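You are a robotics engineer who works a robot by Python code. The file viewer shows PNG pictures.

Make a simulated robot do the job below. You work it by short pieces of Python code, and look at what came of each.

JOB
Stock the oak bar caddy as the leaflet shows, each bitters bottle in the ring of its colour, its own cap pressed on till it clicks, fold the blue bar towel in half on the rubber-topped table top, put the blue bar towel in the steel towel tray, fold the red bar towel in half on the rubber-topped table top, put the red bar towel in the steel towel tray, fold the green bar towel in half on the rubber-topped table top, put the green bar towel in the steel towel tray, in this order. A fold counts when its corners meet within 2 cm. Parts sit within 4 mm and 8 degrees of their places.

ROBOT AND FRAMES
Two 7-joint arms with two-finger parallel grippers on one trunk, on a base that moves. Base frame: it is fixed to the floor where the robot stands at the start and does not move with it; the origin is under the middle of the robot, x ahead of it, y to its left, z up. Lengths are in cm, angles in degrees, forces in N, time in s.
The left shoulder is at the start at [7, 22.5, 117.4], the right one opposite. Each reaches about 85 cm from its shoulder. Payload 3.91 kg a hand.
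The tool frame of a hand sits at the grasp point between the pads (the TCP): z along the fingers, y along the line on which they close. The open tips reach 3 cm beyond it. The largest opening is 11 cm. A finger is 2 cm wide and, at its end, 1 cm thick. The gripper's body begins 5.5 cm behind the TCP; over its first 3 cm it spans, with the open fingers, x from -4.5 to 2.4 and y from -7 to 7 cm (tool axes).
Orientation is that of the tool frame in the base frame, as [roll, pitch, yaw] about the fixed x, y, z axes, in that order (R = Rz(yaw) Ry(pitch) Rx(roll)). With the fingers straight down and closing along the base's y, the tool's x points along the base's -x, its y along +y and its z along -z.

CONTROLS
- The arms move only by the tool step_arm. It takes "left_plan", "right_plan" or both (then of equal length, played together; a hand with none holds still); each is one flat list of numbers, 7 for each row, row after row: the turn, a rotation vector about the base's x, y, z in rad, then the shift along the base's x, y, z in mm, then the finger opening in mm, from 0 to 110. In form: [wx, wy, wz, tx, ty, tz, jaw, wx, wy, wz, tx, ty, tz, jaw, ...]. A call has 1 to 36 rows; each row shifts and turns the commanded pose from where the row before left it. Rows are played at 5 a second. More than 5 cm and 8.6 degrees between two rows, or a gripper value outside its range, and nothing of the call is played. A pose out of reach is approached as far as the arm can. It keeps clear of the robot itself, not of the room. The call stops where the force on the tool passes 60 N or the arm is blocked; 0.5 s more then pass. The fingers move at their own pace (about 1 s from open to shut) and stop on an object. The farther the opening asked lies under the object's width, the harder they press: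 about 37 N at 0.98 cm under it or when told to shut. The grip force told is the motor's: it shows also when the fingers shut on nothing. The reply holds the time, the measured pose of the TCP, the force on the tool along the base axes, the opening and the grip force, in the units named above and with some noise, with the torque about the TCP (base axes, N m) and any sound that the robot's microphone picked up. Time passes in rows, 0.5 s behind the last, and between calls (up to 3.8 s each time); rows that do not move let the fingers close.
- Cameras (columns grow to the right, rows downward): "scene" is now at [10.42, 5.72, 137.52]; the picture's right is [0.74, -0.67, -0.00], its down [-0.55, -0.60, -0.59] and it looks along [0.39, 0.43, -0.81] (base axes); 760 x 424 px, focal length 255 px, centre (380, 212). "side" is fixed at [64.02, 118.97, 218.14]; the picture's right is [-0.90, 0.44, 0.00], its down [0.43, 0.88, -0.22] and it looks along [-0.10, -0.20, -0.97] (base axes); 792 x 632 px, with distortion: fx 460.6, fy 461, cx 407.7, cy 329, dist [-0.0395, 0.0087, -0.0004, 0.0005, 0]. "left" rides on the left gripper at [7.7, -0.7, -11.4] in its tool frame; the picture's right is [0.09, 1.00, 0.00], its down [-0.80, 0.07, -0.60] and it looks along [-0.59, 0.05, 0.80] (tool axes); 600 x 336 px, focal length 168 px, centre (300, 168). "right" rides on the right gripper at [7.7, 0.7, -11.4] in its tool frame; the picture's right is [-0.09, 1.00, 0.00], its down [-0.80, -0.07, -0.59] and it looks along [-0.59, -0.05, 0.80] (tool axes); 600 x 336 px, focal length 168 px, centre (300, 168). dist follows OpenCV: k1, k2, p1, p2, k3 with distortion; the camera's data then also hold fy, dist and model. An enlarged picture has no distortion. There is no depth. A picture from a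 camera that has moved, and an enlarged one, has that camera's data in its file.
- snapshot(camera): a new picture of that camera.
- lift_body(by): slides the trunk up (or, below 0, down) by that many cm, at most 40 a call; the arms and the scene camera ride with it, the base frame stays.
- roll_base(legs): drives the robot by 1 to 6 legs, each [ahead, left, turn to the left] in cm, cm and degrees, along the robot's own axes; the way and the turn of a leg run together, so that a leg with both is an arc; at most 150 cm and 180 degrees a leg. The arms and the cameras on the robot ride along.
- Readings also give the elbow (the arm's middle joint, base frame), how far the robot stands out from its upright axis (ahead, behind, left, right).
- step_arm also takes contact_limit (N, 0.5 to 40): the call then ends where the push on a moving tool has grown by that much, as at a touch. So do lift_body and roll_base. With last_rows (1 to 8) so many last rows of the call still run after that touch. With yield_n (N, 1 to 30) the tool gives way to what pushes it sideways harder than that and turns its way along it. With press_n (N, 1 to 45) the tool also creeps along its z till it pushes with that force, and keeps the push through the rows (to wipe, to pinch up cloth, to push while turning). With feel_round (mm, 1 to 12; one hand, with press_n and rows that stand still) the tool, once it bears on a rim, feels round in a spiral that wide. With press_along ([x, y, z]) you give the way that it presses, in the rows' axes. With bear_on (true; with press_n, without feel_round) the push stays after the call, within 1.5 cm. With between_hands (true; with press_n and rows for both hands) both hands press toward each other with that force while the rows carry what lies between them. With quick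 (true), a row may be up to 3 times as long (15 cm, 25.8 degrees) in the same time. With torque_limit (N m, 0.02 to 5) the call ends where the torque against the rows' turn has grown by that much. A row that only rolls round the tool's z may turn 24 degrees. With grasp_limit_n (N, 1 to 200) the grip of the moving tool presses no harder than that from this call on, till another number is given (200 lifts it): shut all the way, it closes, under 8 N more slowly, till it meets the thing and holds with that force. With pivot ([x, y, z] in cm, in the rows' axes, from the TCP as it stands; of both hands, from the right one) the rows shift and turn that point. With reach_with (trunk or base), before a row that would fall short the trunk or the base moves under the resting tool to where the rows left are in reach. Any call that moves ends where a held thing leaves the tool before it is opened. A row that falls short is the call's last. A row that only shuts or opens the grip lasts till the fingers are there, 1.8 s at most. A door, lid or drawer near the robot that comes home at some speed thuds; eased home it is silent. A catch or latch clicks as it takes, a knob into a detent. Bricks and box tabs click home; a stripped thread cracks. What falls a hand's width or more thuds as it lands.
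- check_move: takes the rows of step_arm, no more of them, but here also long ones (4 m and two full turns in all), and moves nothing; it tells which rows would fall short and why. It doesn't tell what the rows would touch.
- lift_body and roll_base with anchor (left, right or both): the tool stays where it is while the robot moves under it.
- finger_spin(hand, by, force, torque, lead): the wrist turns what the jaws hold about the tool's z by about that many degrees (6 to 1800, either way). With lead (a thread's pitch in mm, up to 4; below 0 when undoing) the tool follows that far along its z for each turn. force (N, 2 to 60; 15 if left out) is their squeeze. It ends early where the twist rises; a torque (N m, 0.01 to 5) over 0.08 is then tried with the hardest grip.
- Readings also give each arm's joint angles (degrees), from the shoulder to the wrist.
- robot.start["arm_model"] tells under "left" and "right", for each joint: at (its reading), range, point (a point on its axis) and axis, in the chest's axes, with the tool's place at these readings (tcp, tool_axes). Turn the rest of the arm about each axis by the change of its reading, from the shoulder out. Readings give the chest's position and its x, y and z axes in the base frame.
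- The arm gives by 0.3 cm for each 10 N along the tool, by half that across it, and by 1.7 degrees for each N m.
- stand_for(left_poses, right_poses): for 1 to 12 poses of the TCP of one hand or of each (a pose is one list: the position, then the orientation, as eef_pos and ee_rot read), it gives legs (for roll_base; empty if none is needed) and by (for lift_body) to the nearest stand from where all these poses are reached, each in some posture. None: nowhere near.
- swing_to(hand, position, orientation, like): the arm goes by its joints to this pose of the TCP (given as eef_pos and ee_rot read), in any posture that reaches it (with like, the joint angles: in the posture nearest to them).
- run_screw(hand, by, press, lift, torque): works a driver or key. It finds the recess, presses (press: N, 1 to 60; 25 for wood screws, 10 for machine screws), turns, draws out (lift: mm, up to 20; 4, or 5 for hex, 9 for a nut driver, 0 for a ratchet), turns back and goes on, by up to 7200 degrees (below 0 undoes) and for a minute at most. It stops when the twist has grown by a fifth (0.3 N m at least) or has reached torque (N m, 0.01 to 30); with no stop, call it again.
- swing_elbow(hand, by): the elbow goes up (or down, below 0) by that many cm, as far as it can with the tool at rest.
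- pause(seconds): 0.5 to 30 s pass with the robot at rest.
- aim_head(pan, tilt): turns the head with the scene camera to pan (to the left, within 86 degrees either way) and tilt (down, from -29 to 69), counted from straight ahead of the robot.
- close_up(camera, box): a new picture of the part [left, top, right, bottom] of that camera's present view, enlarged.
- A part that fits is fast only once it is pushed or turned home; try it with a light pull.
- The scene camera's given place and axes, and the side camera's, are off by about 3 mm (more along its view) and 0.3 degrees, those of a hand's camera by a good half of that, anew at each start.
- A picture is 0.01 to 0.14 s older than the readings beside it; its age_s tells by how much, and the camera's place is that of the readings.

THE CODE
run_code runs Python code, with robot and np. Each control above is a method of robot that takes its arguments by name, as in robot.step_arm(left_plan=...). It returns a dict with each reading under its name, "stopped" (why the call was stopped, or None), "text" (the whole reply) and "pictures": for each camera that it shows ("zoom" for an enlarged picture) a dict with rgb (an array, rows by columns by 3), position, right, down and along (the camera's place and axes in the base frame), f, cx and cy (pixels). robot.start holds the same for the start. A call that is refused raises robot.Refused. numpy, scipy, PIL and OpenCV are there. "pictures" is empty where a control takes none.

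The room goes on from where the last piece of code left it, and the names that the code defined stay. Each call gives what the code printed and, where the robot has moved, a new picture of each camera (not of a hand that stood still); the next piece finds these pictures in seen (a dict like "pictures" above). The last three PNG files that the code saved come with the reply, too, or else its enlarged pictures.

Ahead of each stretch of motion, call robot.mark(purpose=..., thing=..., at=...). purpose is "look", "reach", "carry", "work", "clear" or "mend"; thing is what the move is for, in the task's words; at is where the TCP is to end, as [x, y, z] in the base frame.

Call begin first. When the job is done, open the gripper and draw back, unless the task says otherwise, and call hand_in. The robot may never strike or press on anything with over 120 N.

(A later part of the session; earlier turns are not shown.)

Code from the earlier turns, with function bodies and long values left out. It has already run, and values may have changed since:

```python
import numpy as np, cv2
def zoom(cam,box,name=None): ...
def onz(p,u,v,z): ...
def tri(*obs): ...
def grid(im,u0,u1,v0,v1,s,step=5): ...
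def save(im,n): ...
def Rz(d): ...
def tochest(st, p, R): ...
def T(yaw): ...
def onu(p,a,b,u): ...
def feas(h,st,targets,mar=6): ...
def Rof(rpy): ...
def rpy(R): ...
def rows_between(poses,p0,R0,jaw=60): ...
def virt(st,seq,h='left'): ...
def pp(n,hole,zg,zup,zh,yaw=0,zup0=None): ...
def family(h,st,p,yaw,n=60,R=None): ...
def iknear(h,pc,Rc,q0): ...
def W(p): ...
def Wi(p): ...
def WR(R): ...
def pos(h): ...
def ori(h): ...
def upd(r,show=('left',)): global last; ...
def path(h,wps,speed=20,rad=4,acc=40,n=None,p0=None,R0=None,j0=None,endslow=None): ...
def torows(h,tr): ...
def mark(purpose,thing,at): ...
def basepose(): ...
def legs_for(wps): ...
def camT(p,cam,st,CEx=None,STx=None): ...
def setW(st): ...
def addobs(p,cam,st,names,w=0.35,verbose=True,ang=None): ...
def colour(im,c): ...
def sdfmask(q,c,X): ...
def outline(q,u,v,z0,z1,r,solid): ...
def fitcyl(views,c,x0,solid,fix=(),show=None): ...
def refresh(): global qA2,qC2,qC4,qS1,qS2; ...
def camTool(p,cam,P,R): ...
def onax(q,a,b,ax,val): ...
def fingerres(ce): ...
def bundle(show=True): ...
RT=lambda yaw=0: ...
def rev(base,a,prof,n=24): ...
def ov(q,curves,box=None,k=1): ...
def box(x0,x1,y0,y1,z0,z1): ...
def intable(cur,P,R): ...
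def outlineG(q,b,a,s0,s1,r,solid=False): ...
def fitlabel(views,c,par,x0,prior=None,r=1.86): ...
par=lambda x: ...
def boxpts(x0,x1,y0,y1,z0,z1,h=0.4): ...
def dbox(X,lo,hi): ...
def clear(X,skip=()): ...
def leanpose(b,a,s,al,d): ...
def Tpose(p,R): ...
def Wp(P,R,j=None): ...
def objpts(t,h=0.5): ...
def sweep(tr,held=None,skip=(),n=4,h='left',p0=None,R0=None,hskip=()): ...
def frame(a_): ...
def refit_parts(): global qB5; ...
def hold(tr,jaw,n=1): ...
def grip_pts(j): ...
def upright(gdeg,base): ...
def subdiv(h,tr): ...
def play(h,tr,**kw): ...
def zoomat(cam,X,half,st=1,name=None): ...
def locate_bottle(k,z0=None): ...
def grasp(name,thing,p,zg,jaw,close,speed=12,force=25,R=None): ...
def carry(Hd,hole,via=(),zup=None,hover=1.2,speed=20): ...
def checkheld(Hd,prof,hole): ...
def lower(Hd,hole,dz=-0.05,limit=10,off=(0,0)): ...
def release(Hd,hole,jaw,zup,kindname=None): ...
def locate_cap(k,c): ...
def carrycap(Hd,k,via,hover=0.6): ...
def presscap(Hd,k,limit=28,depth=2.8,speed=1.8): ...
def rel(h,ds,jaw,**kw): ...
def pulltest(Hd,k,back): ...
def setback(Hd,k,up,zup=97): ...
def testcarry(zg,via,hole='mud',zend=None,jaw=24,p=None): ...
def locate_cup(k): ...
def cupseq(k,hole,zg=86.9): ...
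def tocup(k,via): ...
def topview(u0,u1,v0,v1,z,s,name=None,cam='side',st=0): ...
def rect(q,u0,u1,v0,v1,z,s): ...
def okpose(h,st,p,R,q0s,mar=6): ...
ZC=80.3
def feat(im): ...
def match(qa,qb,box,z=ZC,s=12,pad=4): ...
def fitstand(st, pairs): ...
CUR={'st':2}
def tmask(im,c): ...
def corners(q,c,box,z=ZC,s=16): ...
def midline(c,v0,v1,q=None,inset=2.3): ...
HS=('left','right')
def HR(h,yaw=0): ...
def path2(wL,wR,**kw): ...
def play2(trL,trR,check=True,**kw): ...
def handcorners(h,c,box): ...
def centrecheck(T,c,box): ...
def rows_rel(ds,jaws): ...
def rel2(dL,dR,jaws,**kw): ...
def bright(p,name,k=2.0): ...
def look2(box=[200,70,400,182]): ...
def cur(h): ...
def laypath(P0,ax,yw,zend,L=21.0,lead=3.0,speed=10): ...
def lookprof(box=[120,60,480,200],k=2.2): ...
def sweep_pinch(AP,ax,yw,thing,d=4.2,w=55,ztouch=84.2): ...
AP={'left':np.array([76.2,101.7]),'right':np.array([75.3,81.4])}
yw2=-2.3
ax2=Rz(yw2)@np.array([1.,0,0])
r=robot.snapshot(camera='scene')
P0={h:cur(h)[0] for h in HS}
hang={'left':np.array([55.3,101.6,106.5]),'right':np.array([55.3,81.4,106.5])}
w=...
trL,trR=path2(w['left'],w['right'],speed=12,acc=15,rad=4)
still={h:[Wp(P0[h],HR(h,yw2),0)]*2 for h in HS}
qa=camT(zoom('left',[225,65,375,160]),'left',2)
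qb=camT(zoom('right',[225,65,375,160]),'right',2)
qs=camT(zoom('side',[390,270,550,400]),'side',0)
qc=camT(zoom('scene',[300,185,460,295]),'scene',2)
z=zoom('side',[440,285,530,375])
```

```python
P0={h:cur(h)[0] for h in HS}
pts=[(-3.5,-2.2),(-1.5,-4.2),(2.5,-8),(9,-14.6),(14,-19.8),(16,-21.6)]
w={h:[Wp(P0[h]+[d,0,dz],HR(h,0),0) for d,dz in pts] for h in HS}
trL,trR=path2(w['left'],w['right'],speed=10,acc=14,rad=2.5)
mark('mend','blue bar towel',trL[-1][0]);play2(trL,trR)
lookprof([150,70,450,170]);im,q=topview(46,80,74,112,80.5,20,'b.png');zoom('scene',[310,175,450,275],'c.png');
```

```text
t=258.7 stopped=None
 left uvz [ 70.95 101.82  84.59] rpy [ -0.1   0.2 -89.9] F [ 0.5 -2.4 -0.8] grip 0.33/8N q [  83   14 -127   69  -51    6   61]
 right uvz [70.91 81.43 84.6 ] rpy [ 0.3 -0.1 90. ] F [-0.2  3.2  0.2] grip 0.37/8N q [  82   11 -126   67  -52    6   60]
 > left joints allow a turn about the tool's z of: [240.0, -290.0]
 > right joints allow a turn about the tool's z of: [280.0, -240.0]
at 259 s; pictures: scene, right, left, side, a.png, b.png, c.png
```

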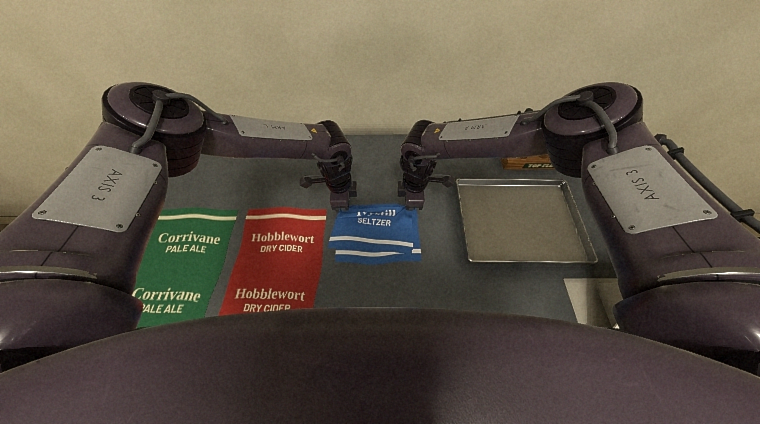

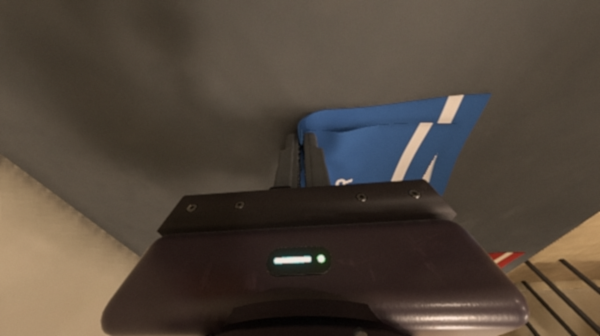

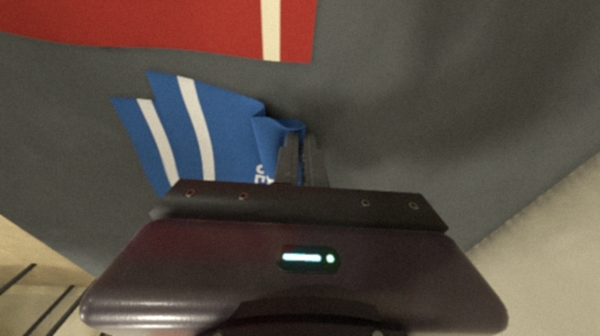

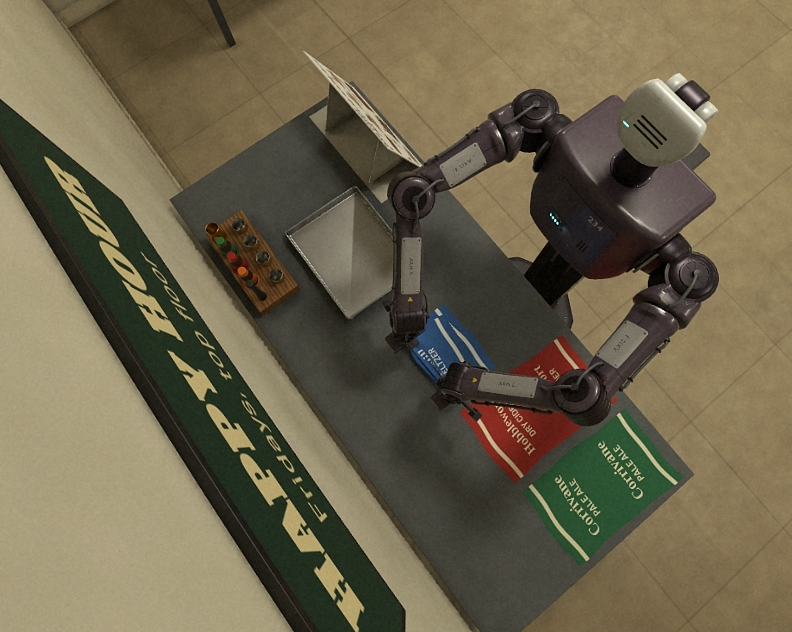

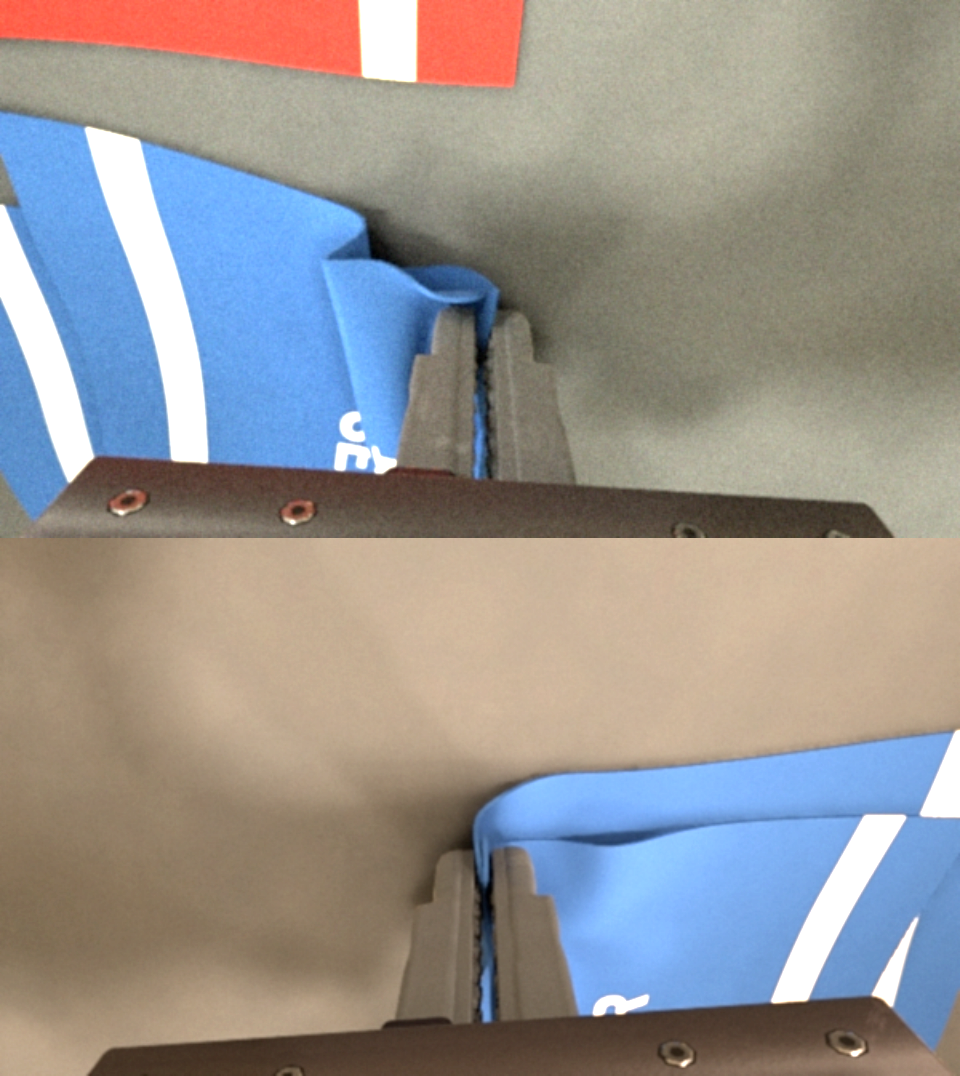

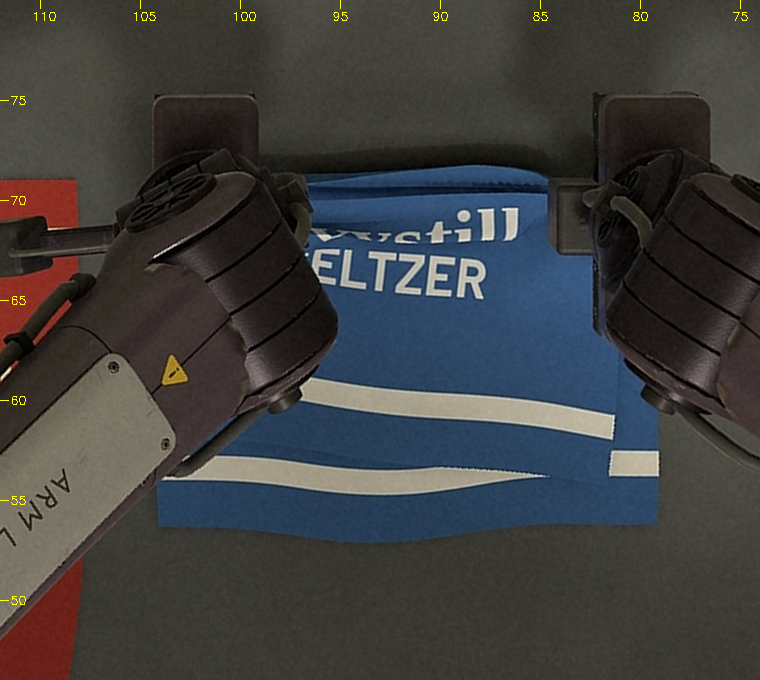

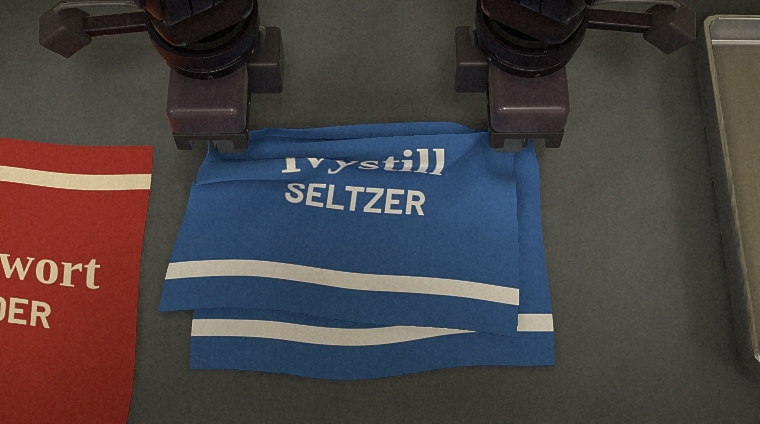

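```python
im,q=topview(45,85,72,114,ZC,18,'b.png')
z=zoom('scene',[180,40,580,300],'c.png')
lookprof([100,40,500,240],k=1.8)
```

```text
at 259 s; pictures: b.png, c.png, a.png
```

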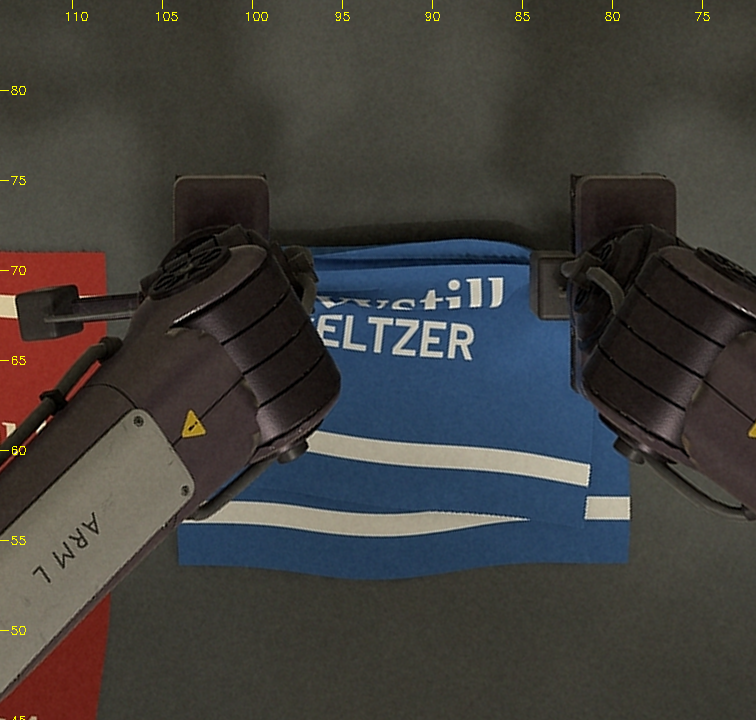

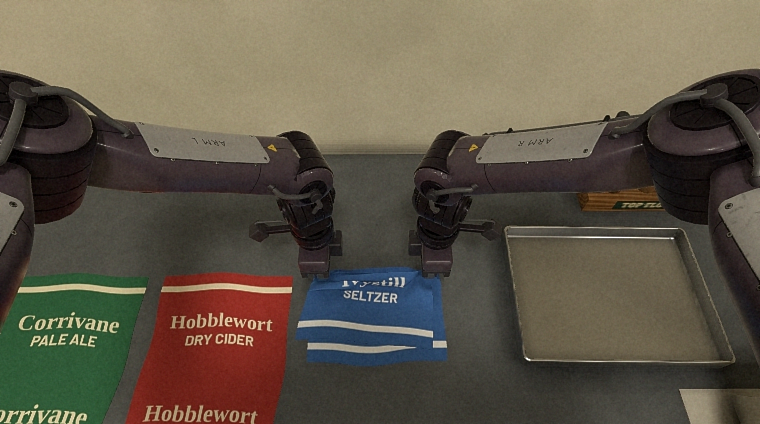

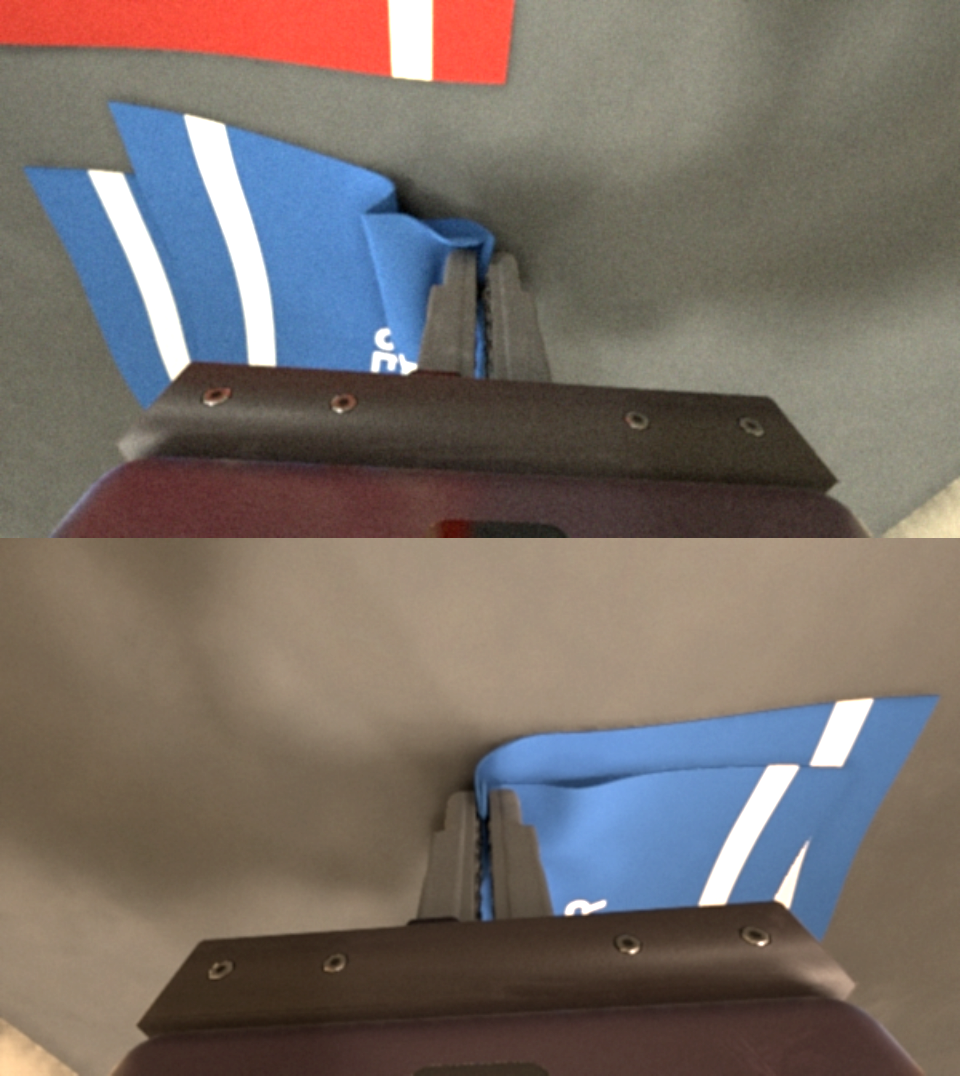

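```python
mark('mend','blue bar towel',pos('left')+[0,0,6])
r=rel2([np.zeros(3)]*2+[[0,0,1.0],[0,0,2],[0,0,2],[0,0,1]],[np.zeros(3)]*2+[[0,0,1.0],[0,0,2],[0,0,2],[0,0,1]],[30,30,35,38,38,38])
im,q=topview(45,85,72,114,ZC,18,'b.png')
z=zoom('scene',[270,220,480,380],'c.png')
lookprof([100,40,500,240],k=1.8)
```

```text
t=265.4 stopped=None
 left uvz [ 71.03 101.91  90.61] rpy [ -0.2   0.4 -89.9] F [-1.   0.7 -1.5] grip 3.83/0N q [  91   17 -125   78  -56    7   63]
 right uvz [70.99 81.29 90.56] rpy [ 0.1 -0.1 90. ] F [-0.8 -0.5  0.1] grip 3.76/0N q [  89   15 -123   76  -58    7   62]
 > left joints allow a turn about the tool's z of: [250.0, -130.0]
 > right joints allow a turn about the tool's z of: [130.0, -250.0]
at 265 s; pictures: scene, right, left, side, b.png, c.png, a.png
```

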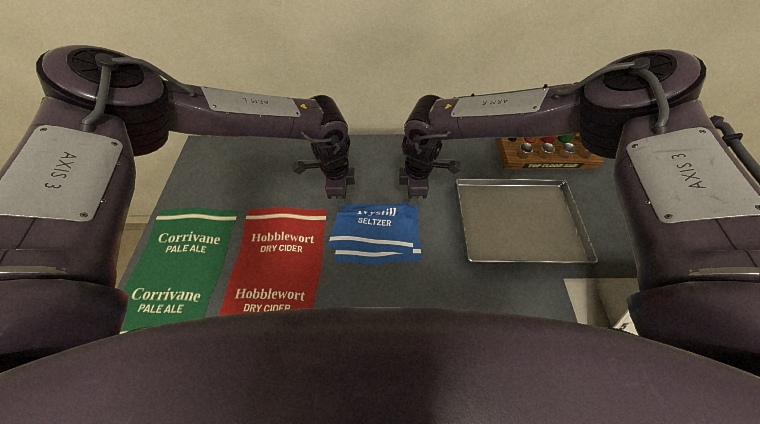

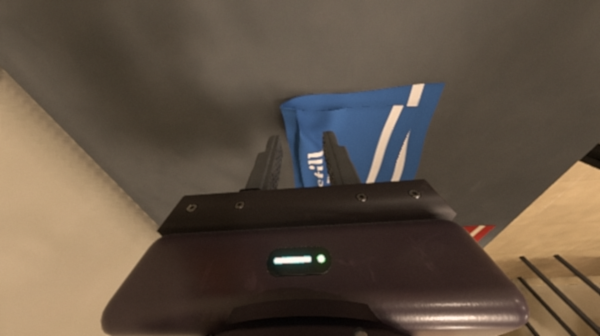

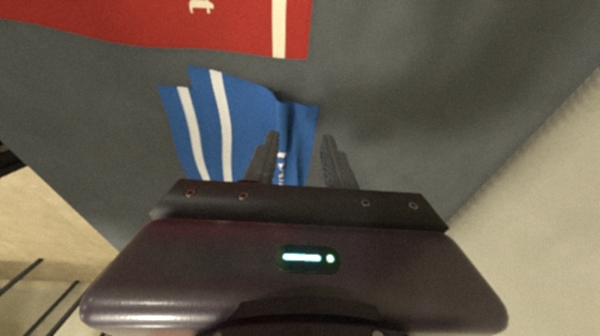

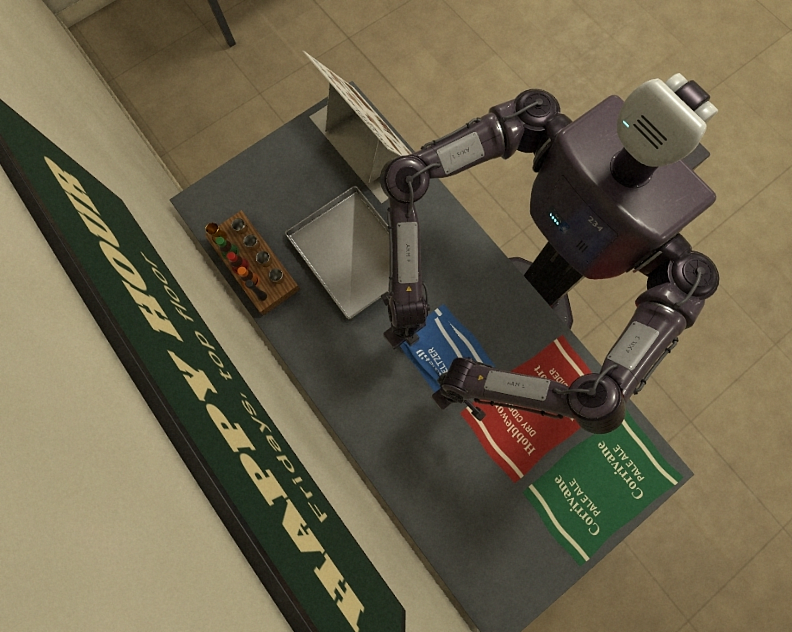

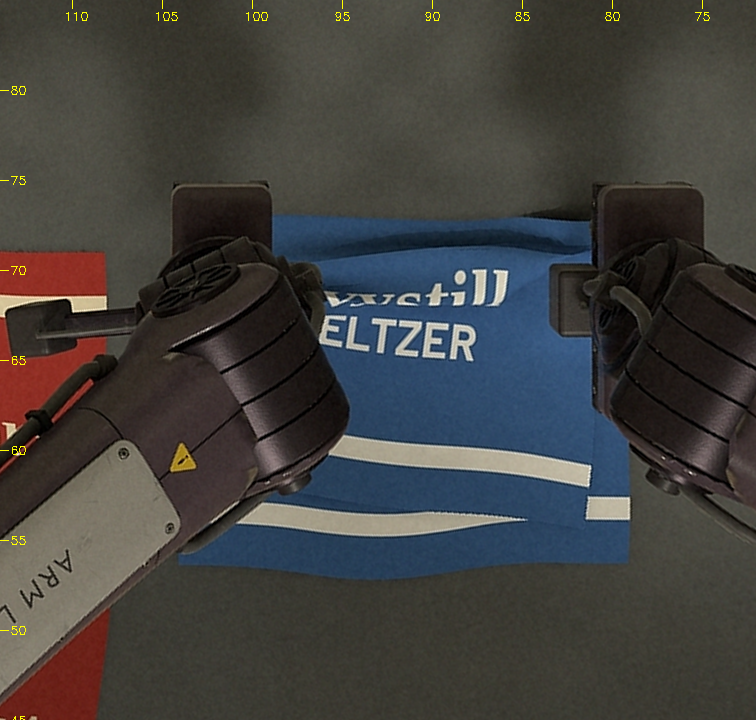

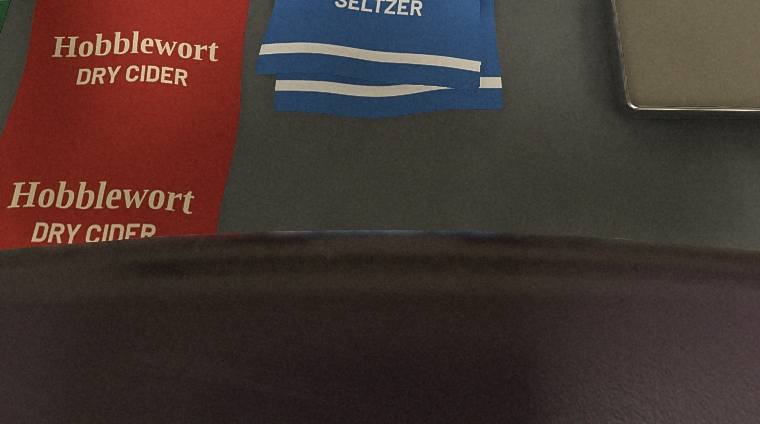

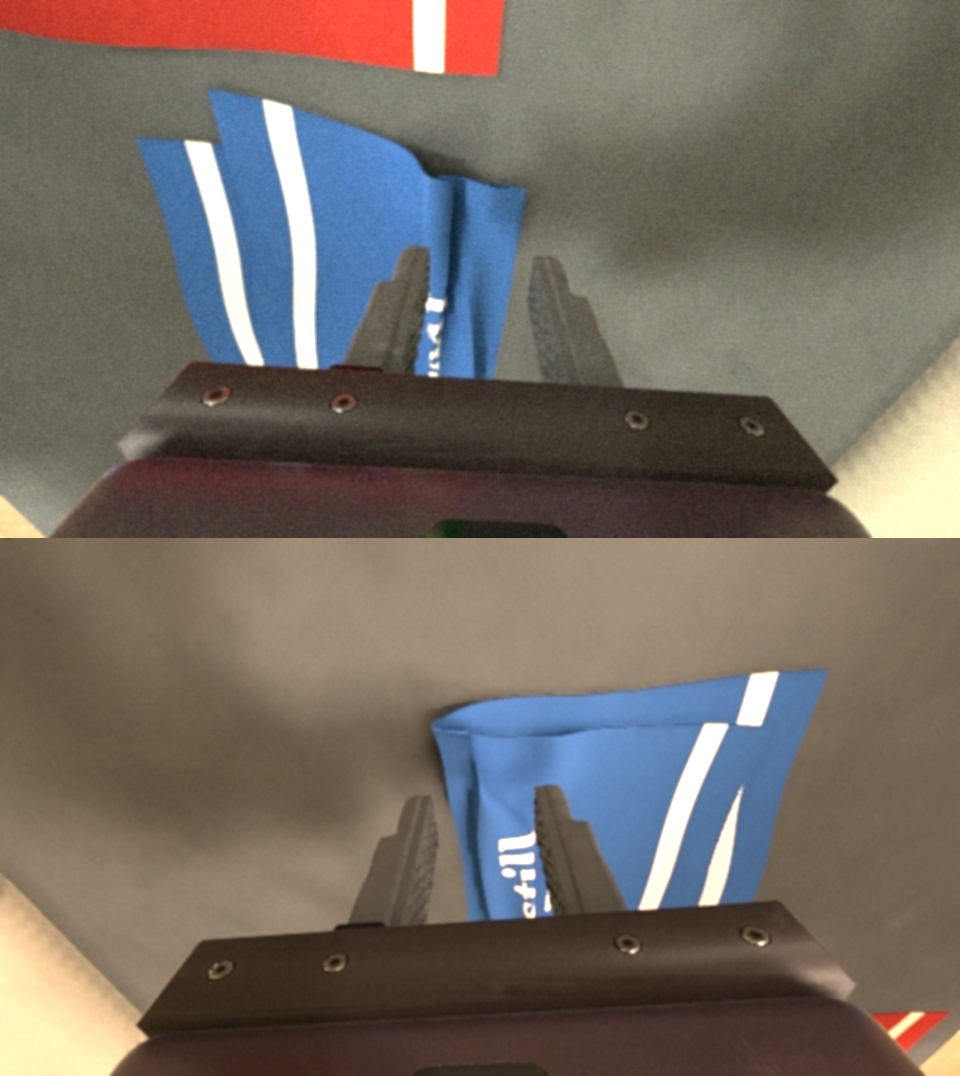

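```python
st=CUR['st']
zl=zoom('left',[140,50,340,162]);zr=zoom('right',[265,65,465,177])
ql,qr=camT(zl,'left',st),camT(zr,'right',st)
a=rect(ql,50,77,94,110,80.4,24);b=rect(qr,50,77,75,91,80.4,24)
save(np.hstack([grid(np.clip(a*1.5,0,255).astype(np.uint8),50,77,94,110,24),grid(np.clip(b*2.0,0,255).astype(np.uint8),50,77,75,91,24)]),'a.png')
zs=zoom('scene',[315,190,435,275]);qs=camT(zs,'scene',st)
save(grid(np.clip(rect(qs,50,77,76,110,80.4,24)*1.6,0,255).astype(np.uint8),50,77,76,110,24),'b.png')
save(np.clip(np.vstack([zl['rgb']*1.5,zr['rgb']*2.0]),0,255).astype(np.uint8),'c.png')
```

```text
at 265 s; pictures: a.png, b.png, c.png
```

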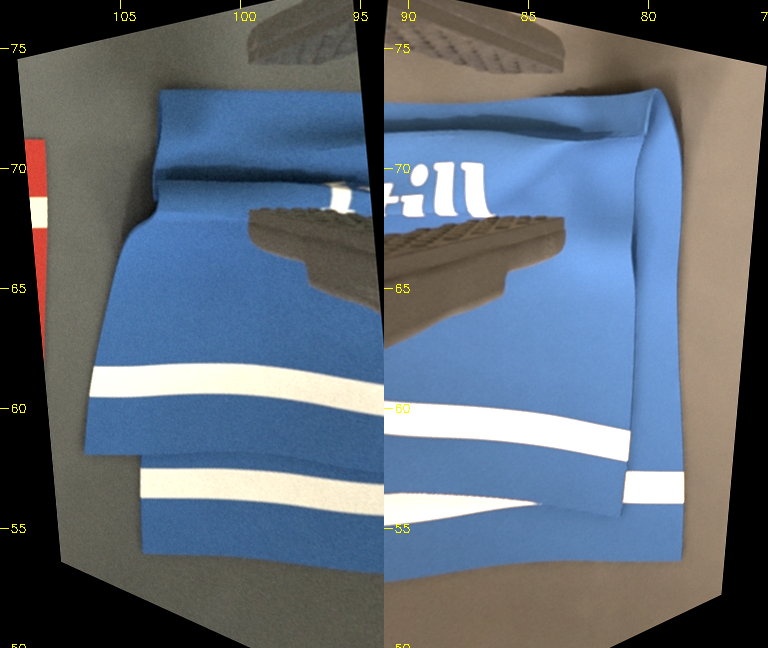

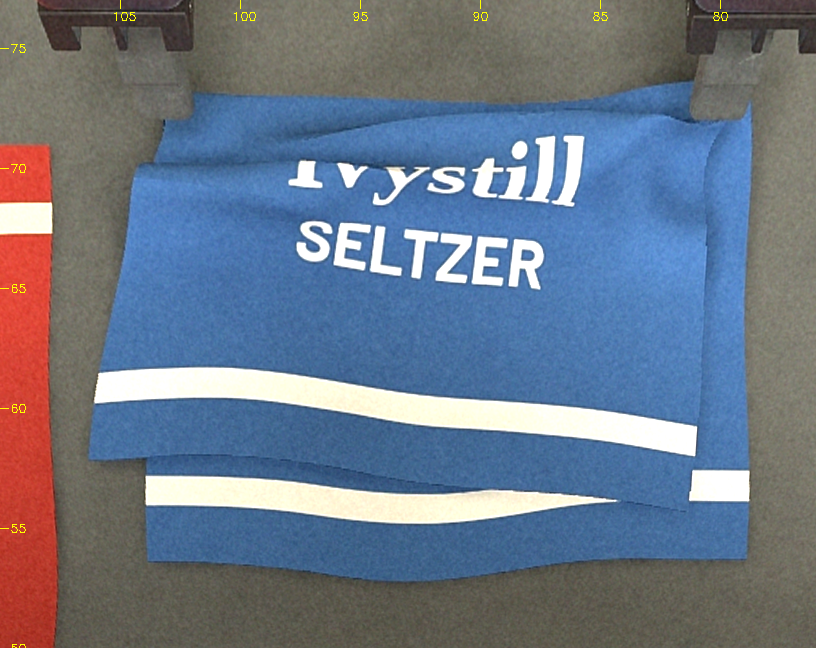

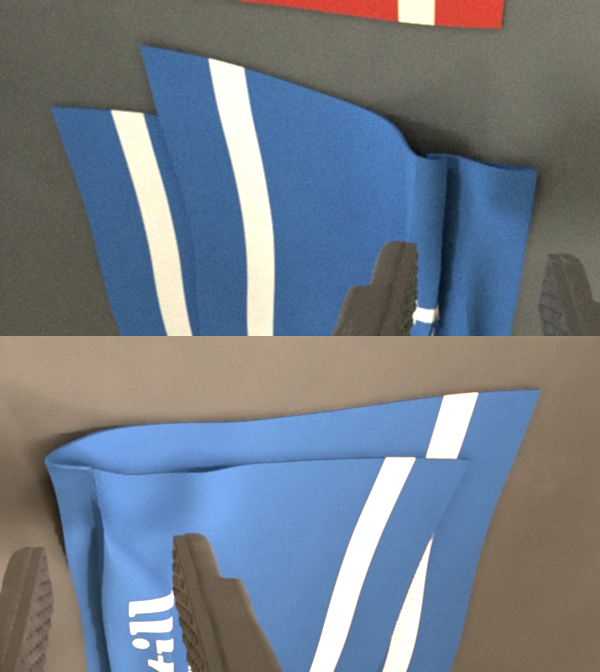

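```python
A=np.array([[58.0,106.4],[55.5,81.1]]);B=np.array([[53.8,104.0],[53.7,78.7]])
th=np.degrees(np.arctan2(*(B[0]-B[1])[::-1])-np.arctan2(*(A[0]-A[1])[::-1]));R2=Rz(th)[:2,:2]
mv=lambda p:R2@(p-A.mean(0))+B.mean(0)
S0={'left':np.array([61.8,103.]),'right':np.array([60.,84.])};D={h:mv(S0[h])-S0[h] for h in HS};print(th,D)
trL,trR=path2(*[[Wp(np.r_[S0[h]+[1,0],87],HR(h,-th),25),Wp(np.r_[S0[h],83.9],HR(h,-th),25)] for h in HS],speed=14,acc=25,rad=3)
mark('mend','blue bar towel',W(np.r_[S0['left']+D['left'],83.3]));play2(trL,trR)
n=8;rows={}
for h in HS:
    rows[h]=[0,0,0,0,0,0,25]*3
    for i in range(n): rows[h]+=[0,0,float(np.radians(th)/n)]+[float(x) for x in WR(np.r_[D[h]/n,0])*10]+[25]
r=robot.step_arm(left_plan=rows['left'],right_plan=rows['right'],press_n=4);upd(r,HS)
zs=zoom('scene',[315,190,435,275]);qs=camT(zs,'scene',st)
save(grid(np.clip(rect(qs,48,77,76,110,80.4,24)*1.6,0,255).astype(np.uint8),48,77,76,110,24),'b.png')
lookprof([100,40,500,240],k=1.8)
```

```text
5.416853928192804 {'left': array([-3.9 , -1.96]), 'right': array([-2.09, -2.05])}
t=267.5 stopped=None
 left uvz [ 61.8  103.04  83.83] rpy [  0.    0.  -95.6] F [-1.1  0.8  0. ] grip 2.44/0N q [  80   25 -123   90  -53  -10   60]
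 right uvz [59.91 83.96 83.92] rpy [-0.2  0.1 84.3] F [-1.  -0.4  0.2] grip 2.57/0N q [  80   16 -124   90  -53  -10   79]
 > left joints allow a turn about the tool's z of: [240.0, -130.0]
 > right joints allow a turn about the tool's z of: [110.0, -260.0]
t=270.1 stopped=None
 left uvz [ 57.96 101.07  83.27] rpy [  0.3   0.  -90.2] F [1.5 1.2 1.4] grip 2.42/0N q [  77   25 -121   95  -54  -16   69]
 right uvz [57.93 82.09 83.29] rpy [-0.4 -0.1 89.6] F [1.1 0.8 4.2] grip 2.44/0N q [  80   20 -126   94  -51  -12   74]
 > left joints allow a turn about the tool's z of: [250.0, -120.0]
 > right joints allow a turn about the tool's z of: [120.0, -260.0]
at 270 s; pictures: scene, right, left, side, b.png, a.png
```

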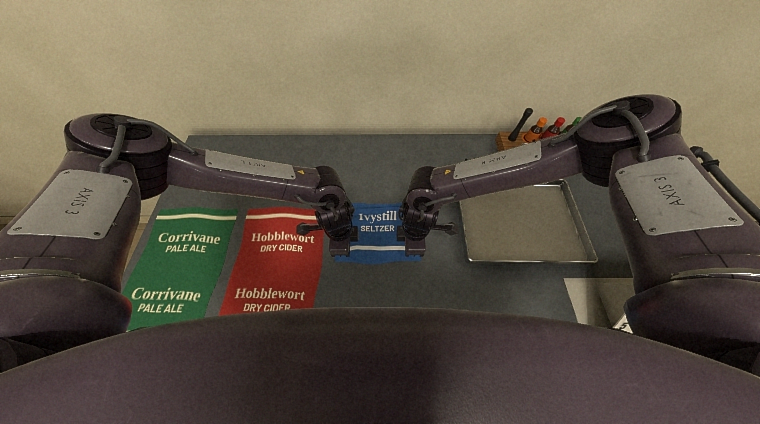

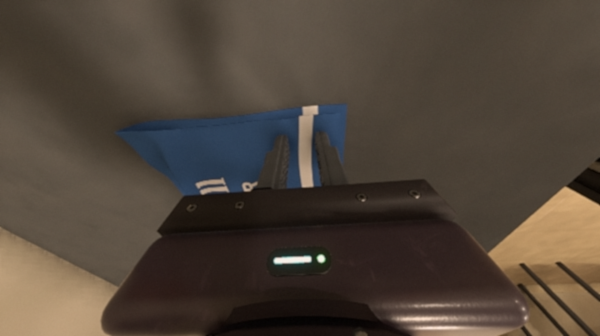

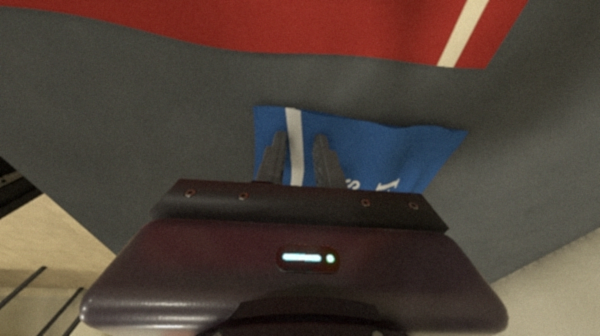

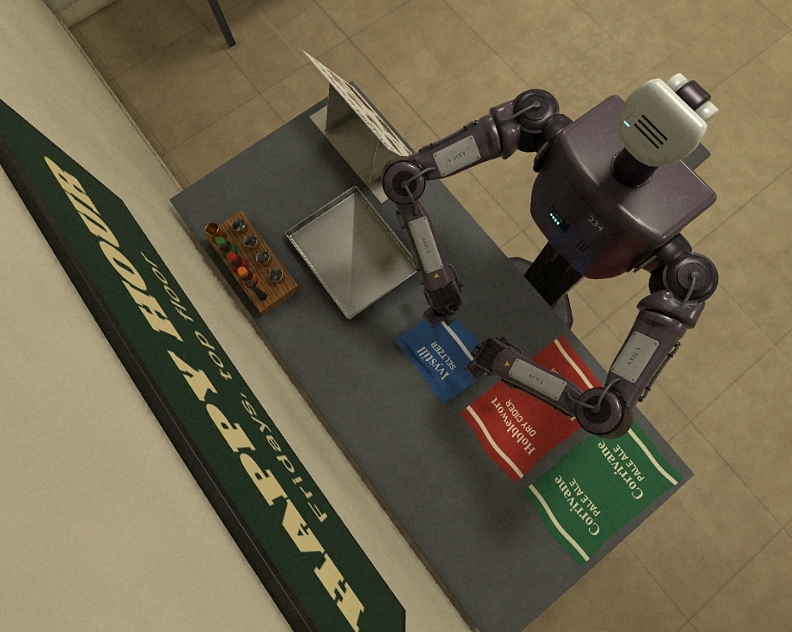

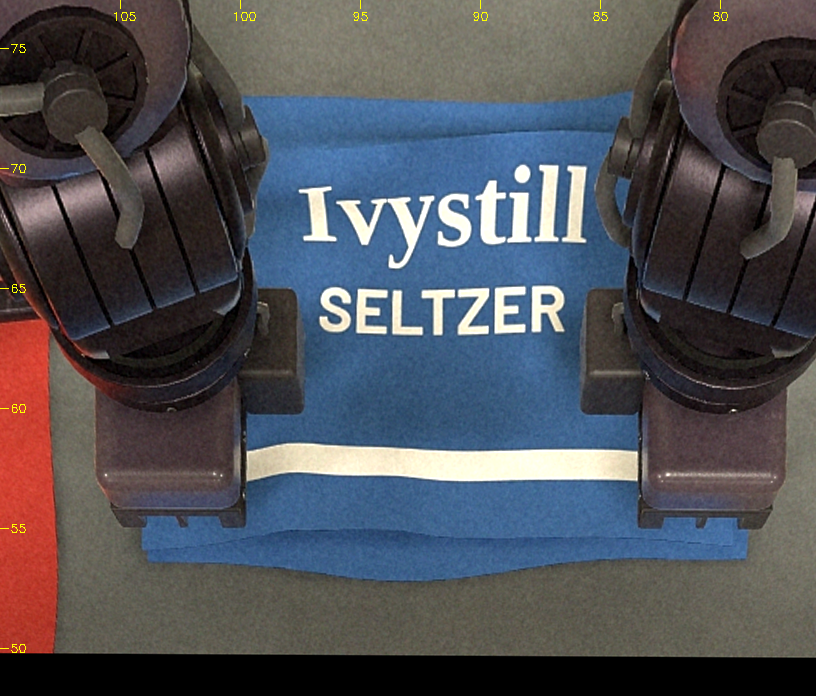

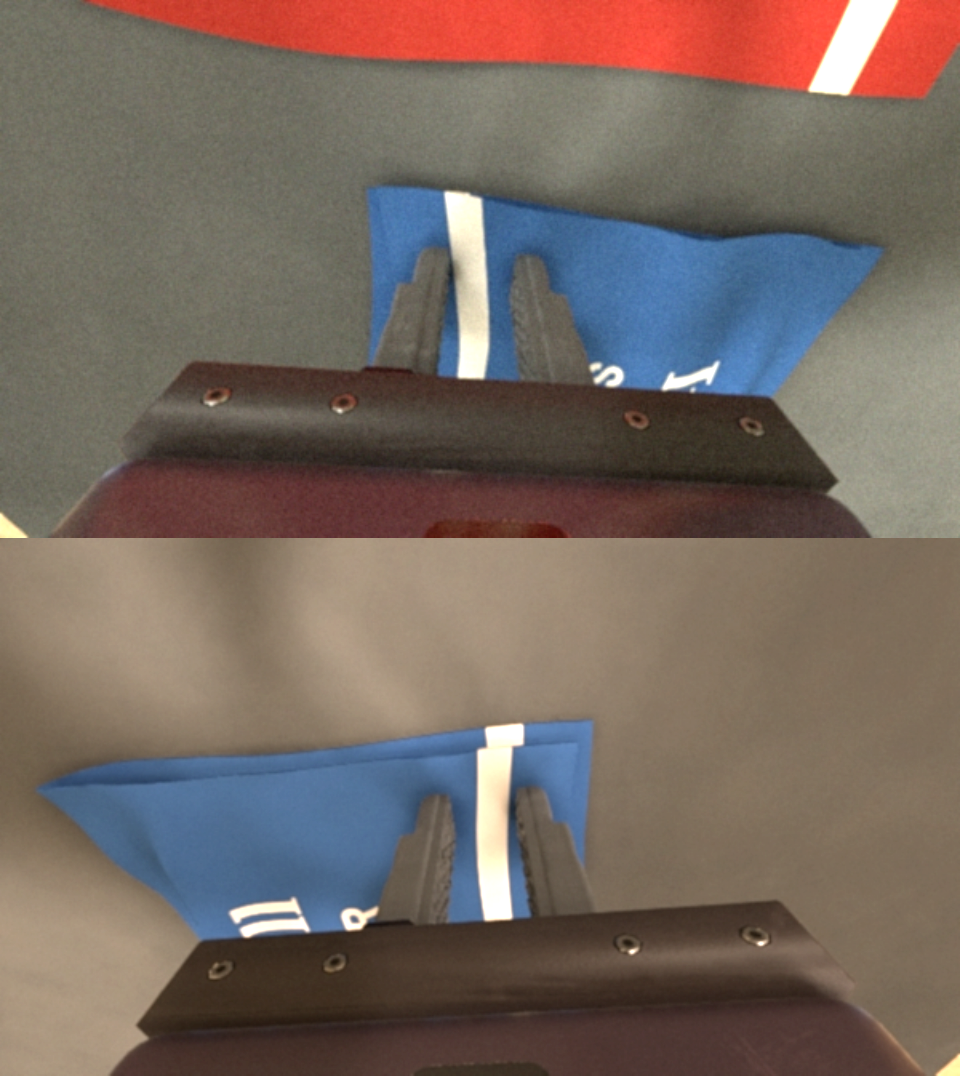

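```python
from scipy.ndimage import gaussian_filter1d, map_coordinates
import matplotlib; matplotlib.use('Agg'); import matplotlib.pyplot as plt
def edge_red():
    out=[]
    for box in ([60,0,160,56],[150,10,250,66],[240,25,340,81],[330,30,430,86],[410,30,510,86]):
        ims=[zoom('left',box) for _ in range(3)];z=ims[0];f=np.mean([i['rgb'].astype(float) for i in ims],0)
        q=camT(z,'left',CUR['st']);s=(f[...,0]-f[...,1]);s=cv2.GaussianBlur(s,(0,0),1.0)
        for x in range(4,s.shape[1]-4,3):
            c=s[:,x];hi=c>0.5*np.percentile(c,99)
            if np.percentile(c,99)<40 or not hi.any(): continue
            y=np.nonzero(hi)[0].max()
            if y>len(c)-10 or y<10: continue
            a,b=c[y-9:y-5].mean(),c[y+5:y+9].mean()
            if a-b<40: continue
            seg=(c[y-5:y+6]-b)/(a-b);yy=y-5+seg.sum()-0.5
            out.append(onz(q,x,yy,80.25)[:2])
    return np.array(out)
try:
    E=edge_red();E=E[np.argsort(E[:,0])]
    fig,ax_=plt.subplots(2,1,figsize=(12,7));ax_[0].plot(E[:,0],E[:,1],'.',ms=2)
    uu=np.arange(E[0,0],E[-1,0],0.05);vv=np.interp(uu,E[:,0],gaussian_filter1d(E[:,1],2))
    ax_[1].plot(uu,gaussian_filter1d(vv,4,order=1)/0.05);ax_[1].set_ylim(-.3,.3);ax_[1].grid();ax_[0].grid();fig.savefig('a.png')
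except Exception as e: print(e)
a=zoom('left',[390,105,490,161]);b=zoom('right',[105,105,205,161])
save(np.clip(np.vstack([a['rgb']*2.2,b['rgb']*2.6]),0,255).astype(np.uint8),'b.png')
```

```text
Traceback (most recent call last):
  File "code97", line 2, in <module>
    import matplotlib; matplotlib.use('Agg'); import matplotlib.pyplot as plt
    ^^^^^^^^^^^^^^^^^
ModuleNotFoundError: No module named 'matplotlib'
at 270 s; pictures: none, as the robot has not moved
```

```python
from scipy.ndimage import gaussian_filter1d
def edge_red():
    out=[]
    for box in ([60,0,160,56],[150,10,250,66],[240,25,340,81],[330,30,430,86],[410,30,510,86]):
        ims=[zoom('left',box) for _ in range(3)];z=ims[0];f=np.mean([i['rgb'].astype(float) for i in ims],0)
        q=camT(z,'left',CUR['st']);s=(f[...,0]-f[...,1]);s=cv2.GaussianBlur(s,(0,0),1.0)
        for x in range(4,s.shape[1]-4,3):
            c=s[:,x];hi=c>0.5*np.percentile(c,99)
            if np.percentile(c,99)<40 or not hi.any(): continue
            y=np.nonzero(hi)[0].max()
            if y>len(c)-10 or y<10: continue
            a,b=c[y-9:y-5].mean(),c[y+5:y+9].mean()
            if a-b<40: continue
            seg=(c[y-5:y+6]-b)/(a-b);yy=y-5+seg.sum()-0.5
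            out.append(onz(q,x,yy,80.25)[:2])
    return np.array(out)
E=edge_red();E=E[np.argsort(E[:,0])]
uu=np.arange(E[0,0],E[-1,0],0.05);vv=np.interp(uu,E[:,0],gaussian_filter1d(E[:,1],2));dv=gaussian_filter1d(vv,4,order=1)/0.05
img=np.full((600,1200,3),255,np.uint8)
for u in range(35,73):
    x=int((u-35)*32);cv2.line(img,(x,0),(x,600),(220,220,220));cv2.putText(img,str(u),(x,12),0,0.35,(0,0,0))
for u,v in E: cv2.circle(img,(int((u-35)*32),int(250-(v-108)*100)),1,(200,0,0),-1)
for u,v in zip(uu,dv): cv2.circle(img,(int((u-35)*32),int(450-v*700)),1,(0,0,200),-1)
save(img,'a.png')
a=zoom('left',[390,105,490,161]);b=zoom('right',[105,105,205,161])
save(np.clip(np.vstack([a['rgb']*2.2,b['rgb']*2.6]),0,255).astype(np.uint8),'b.png')
```

```text
at 270 s; pictures: a.png, b.png
```

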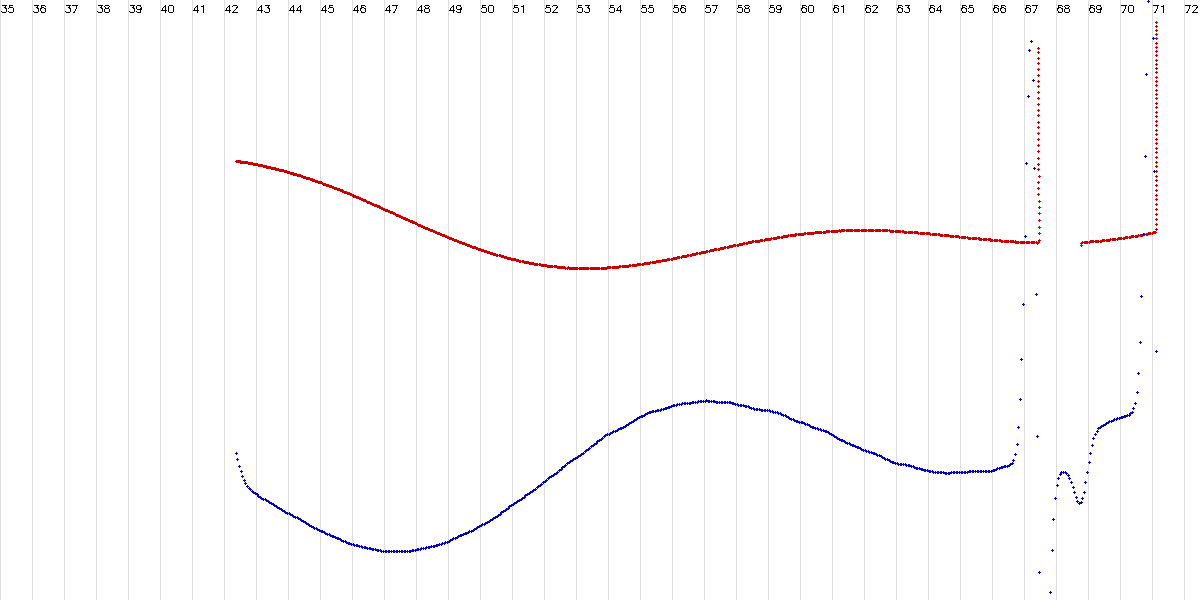

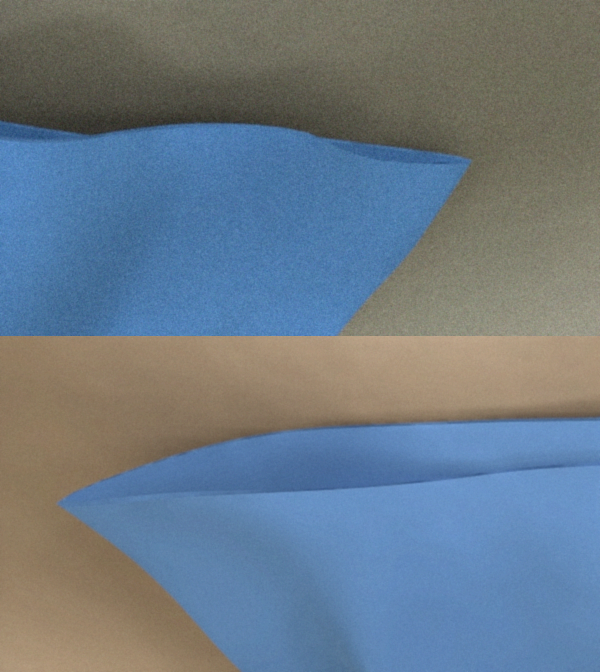

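```python
Es=E[(E[:,0]>42.6)&(E[:,0]<66.5)]
def crfit(knots):
    h=knots[1]-knots[0];t=(Es[:,0]-knots[0])/h;i=np.floor(t).astype(int);f=t-i
    Bm=np.zeros((len(t),len(knots)+3))
    w=[(-f**3+2*f**2-f)/2,(3*f**3-5*f**2+2)/2,(-3*f**3+4*f**2+f)/2,(f**3-f**2)/2]
    for k in range(4): Bm[np.arange(len(t)),i+k]=w[k]
    c=np.linalg.lstsq(Bm,Es[:,1],rcond=None)[0];return np.std(Bm@c-Es[:,1])*1e4
for n in range(8,25):
    print(n,round(40/n,2),[round(crfit(np.linspace(31.15,71.15,n+1)+o*40/n-(40/n if o else 0)),1) for o in (0,0.25,0.5,0.75)])
```

```text
8 5.0 [np.float64(134.4), np.float64(145.1), np.float64(136.5), np.float64(134.2)]
9 4.44 [np.float64(99.0), np.float64(92.1), np.float64(95.2), np.float64(91.4)]
10 4.0 [np.float64(73.4), np.float64(65.7), np.float64(63.3), np.float64(65.1)]
11 3.64 [np.float64(50.9), np.float64(46.6), np.float64(49.3), np.float64(51.5)]
12 3.33 [np.float64(35.2), np.float64(36.3), np.float64(37.9), np.float64(40.9)]
13 3.08 [np.float64(28.1), np.float64(30.3), np.float64(30.3), np.float64(29.6)]
14 2.86 [np.float64(23.5), np.float64(24.3), np.float64(24.0), np.float64(22.9)]
15 2.67 [np.float64(19.7), np.float64(19.0), np.float64(19.9), np.float64(19.2)]
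16 2.5 [np.float64(16.5), np.float64(16.6), np.float64(16.1), np.float64(15.8)]
17 2.35 [np.float64(13.9), np.float64(14.0), np.float64(13.6), np.float64(14.1)]
18 2.22 [np.float64(12.1), np.float64(11.9), np.float64(12.0), np.float64(12.4)]
19 2.11 [np.float64(10.8), np.float64(10.8), np.float64(10.8), np.float64(10.6)]
20 2.0 [np.float64(9.7), np.float64(9.5), np.float64(10.0), np.float64(9.8)]
21 1.9 [np.float64(9.0), np.float64(9.0), np.float64(8.9), np.float64(9.0)]
22 1.82 [np.float64(8.1), np.float64(8.7), np.float64(8.7), np.float64(8.1)]
23 1.74 [np.float64(8.5), np.float64(8.0), np.float64(7.3), np.float64(7.9)]
24 1.67 [np.float64(7.4), np.float64(7.4), np.float64(7.8), np.float64(7.8)]
at 270 s; pictures: none, as the robot has not moved
```

```python
def bsfit(knots):
    h=knots[1]-knots[0];t=(Es[:,0]-knots[0])/h;i=np.floor(t).astype(int);f=t-i
    Bm=np.zeros((len(t),len(knots)+3))
    w=[(1-f)**3/6,(3*f**3-6*f**2+4)/6,(-3*f**3+3*f**2+3*f+1)/6,f**3/6]
    for k in range(4): Bm[np.arange(len(t)),i+k]=w[k]
    c=np.linalg.lstsq(Bm,Es[:,1],rcond=None)[0];return float(np.std(Bm@c-Es[:,1])*1e4)
for n in range(8,25):
    print(n,round(40/n,2),[round(bsfit(np.linspace(31.15,71.15,n+1)+o*40/n-(40/n if o else 0)),1) for o in (0,0.25,0.5,0.75)])
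```

```text
8 5.0 [34.2, 24.3, 30.2, 38.3]
9 4.44 [17.0, 20.6, 22.2, 16.7]
10 4.0 [14.9, 13.6, 10.8, 11.6]
11 3.64 [9.5, 8.9, 10.2, 10.7]
12 3.33 [8.4, 8.4, 8.5, 8.6]
13 3.08 [7.7, 7.7, 7.8, 7.8]
14 2.86 [7.0, 7.5, 7.6, 7.2]
15 2.67 [7.2, 7.1, 6.8, 6.9]
16 2.5 [7.0, 6.8, 6.6, 6.9]
17 2.35 [6.6, 6.6, 6.8, 6.8]
18 2.22 [6.5, 6.7, 6.7, 6.5]
19 2.11 [6.6, 6.6, 6.4, 6.5]
20 2.0 [6.5, 6.4, 6.5, 6.6]
21 1.9 [6.5, 6.5, 6.5, 6.4]
22 1.82 [6.5, 6.5, 6.4, 6.4]
23 1.74 [6.4, 6.4, 6.4, 6.5]
24 1.67 [6.4, 6.4, 6.5, 6.4]
at 270 s; pictures: none, as the robot has not moved
```

```python
VG={'left':101.6,'right':81.4}
w={h:[Wp(Wi(pos(h))+[0,0,4.2],HR(h,0),25),Wp([72.0,VG[h],87.3],HR(h,0),45)] for h in HS}
trL,trR=path2(w['left'],w['right'],speed=16,acc=25,rad=2.5)
mark('reach','blue bar towel',W([72,VG['left'],87.3]));play2(trL,trR)
st=CUR['st']
zl=zoom('left',[120,50,360,184]);zr=zoom('right',[245,65,485,199])
ql,qr=camT(zl,'left',st),camT(zr,'right',st)
a=rect(ql,50,77,94,110,80.4,24);b=rect(qr,50,77,75,91,80.4,24)
save(np.hstack([grid(np.clip(a*1.5,0,255).astype(np.uint8),50,77,94,110,24),grid(np.clip(b*2.0,0,255).astype(np.uint8),50,77,75,91,24)]),'a.png')
zs=zoom('scene',[315,190,435,275]);qs=camT(zs,'scene',st)
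save(grid(np.clip(rect(qs,50,77,76,110,80.4,24)*1.6,0,255).astype(np.uint8),50,77,76,110,24),'b.png')
save(np.clip(np.vstack([zl['rgb']*1.5,zr['rgb']*2.0]),0,255).astype(np.uint8),'c.png')
```

```text
t=272.5 stopped=None
 left uvz [ 71.93 101.52  87.13] rpy [ -0.2   0.2 -90.2] F [-0.8  1.3 -1.2] grip 4.55/0N q [  82   16 -118   69  -59    3   56]
 right uvz [71.9  81.26 87.14] rpy [ 0.3  0.3 90.1] F [-0.3 -0.7 -0.9] grip 4.53/0N q [  84   12 -123   68  -56    7   59]
 > left joints allow a turn about the tool's z of: [240.0, -140.0]
 > right joints allow a turn about the tool's z of: [130.0, -240.0]
at 273 s; pictures: scene, right, left, side, a.png, b.png, c.png
```

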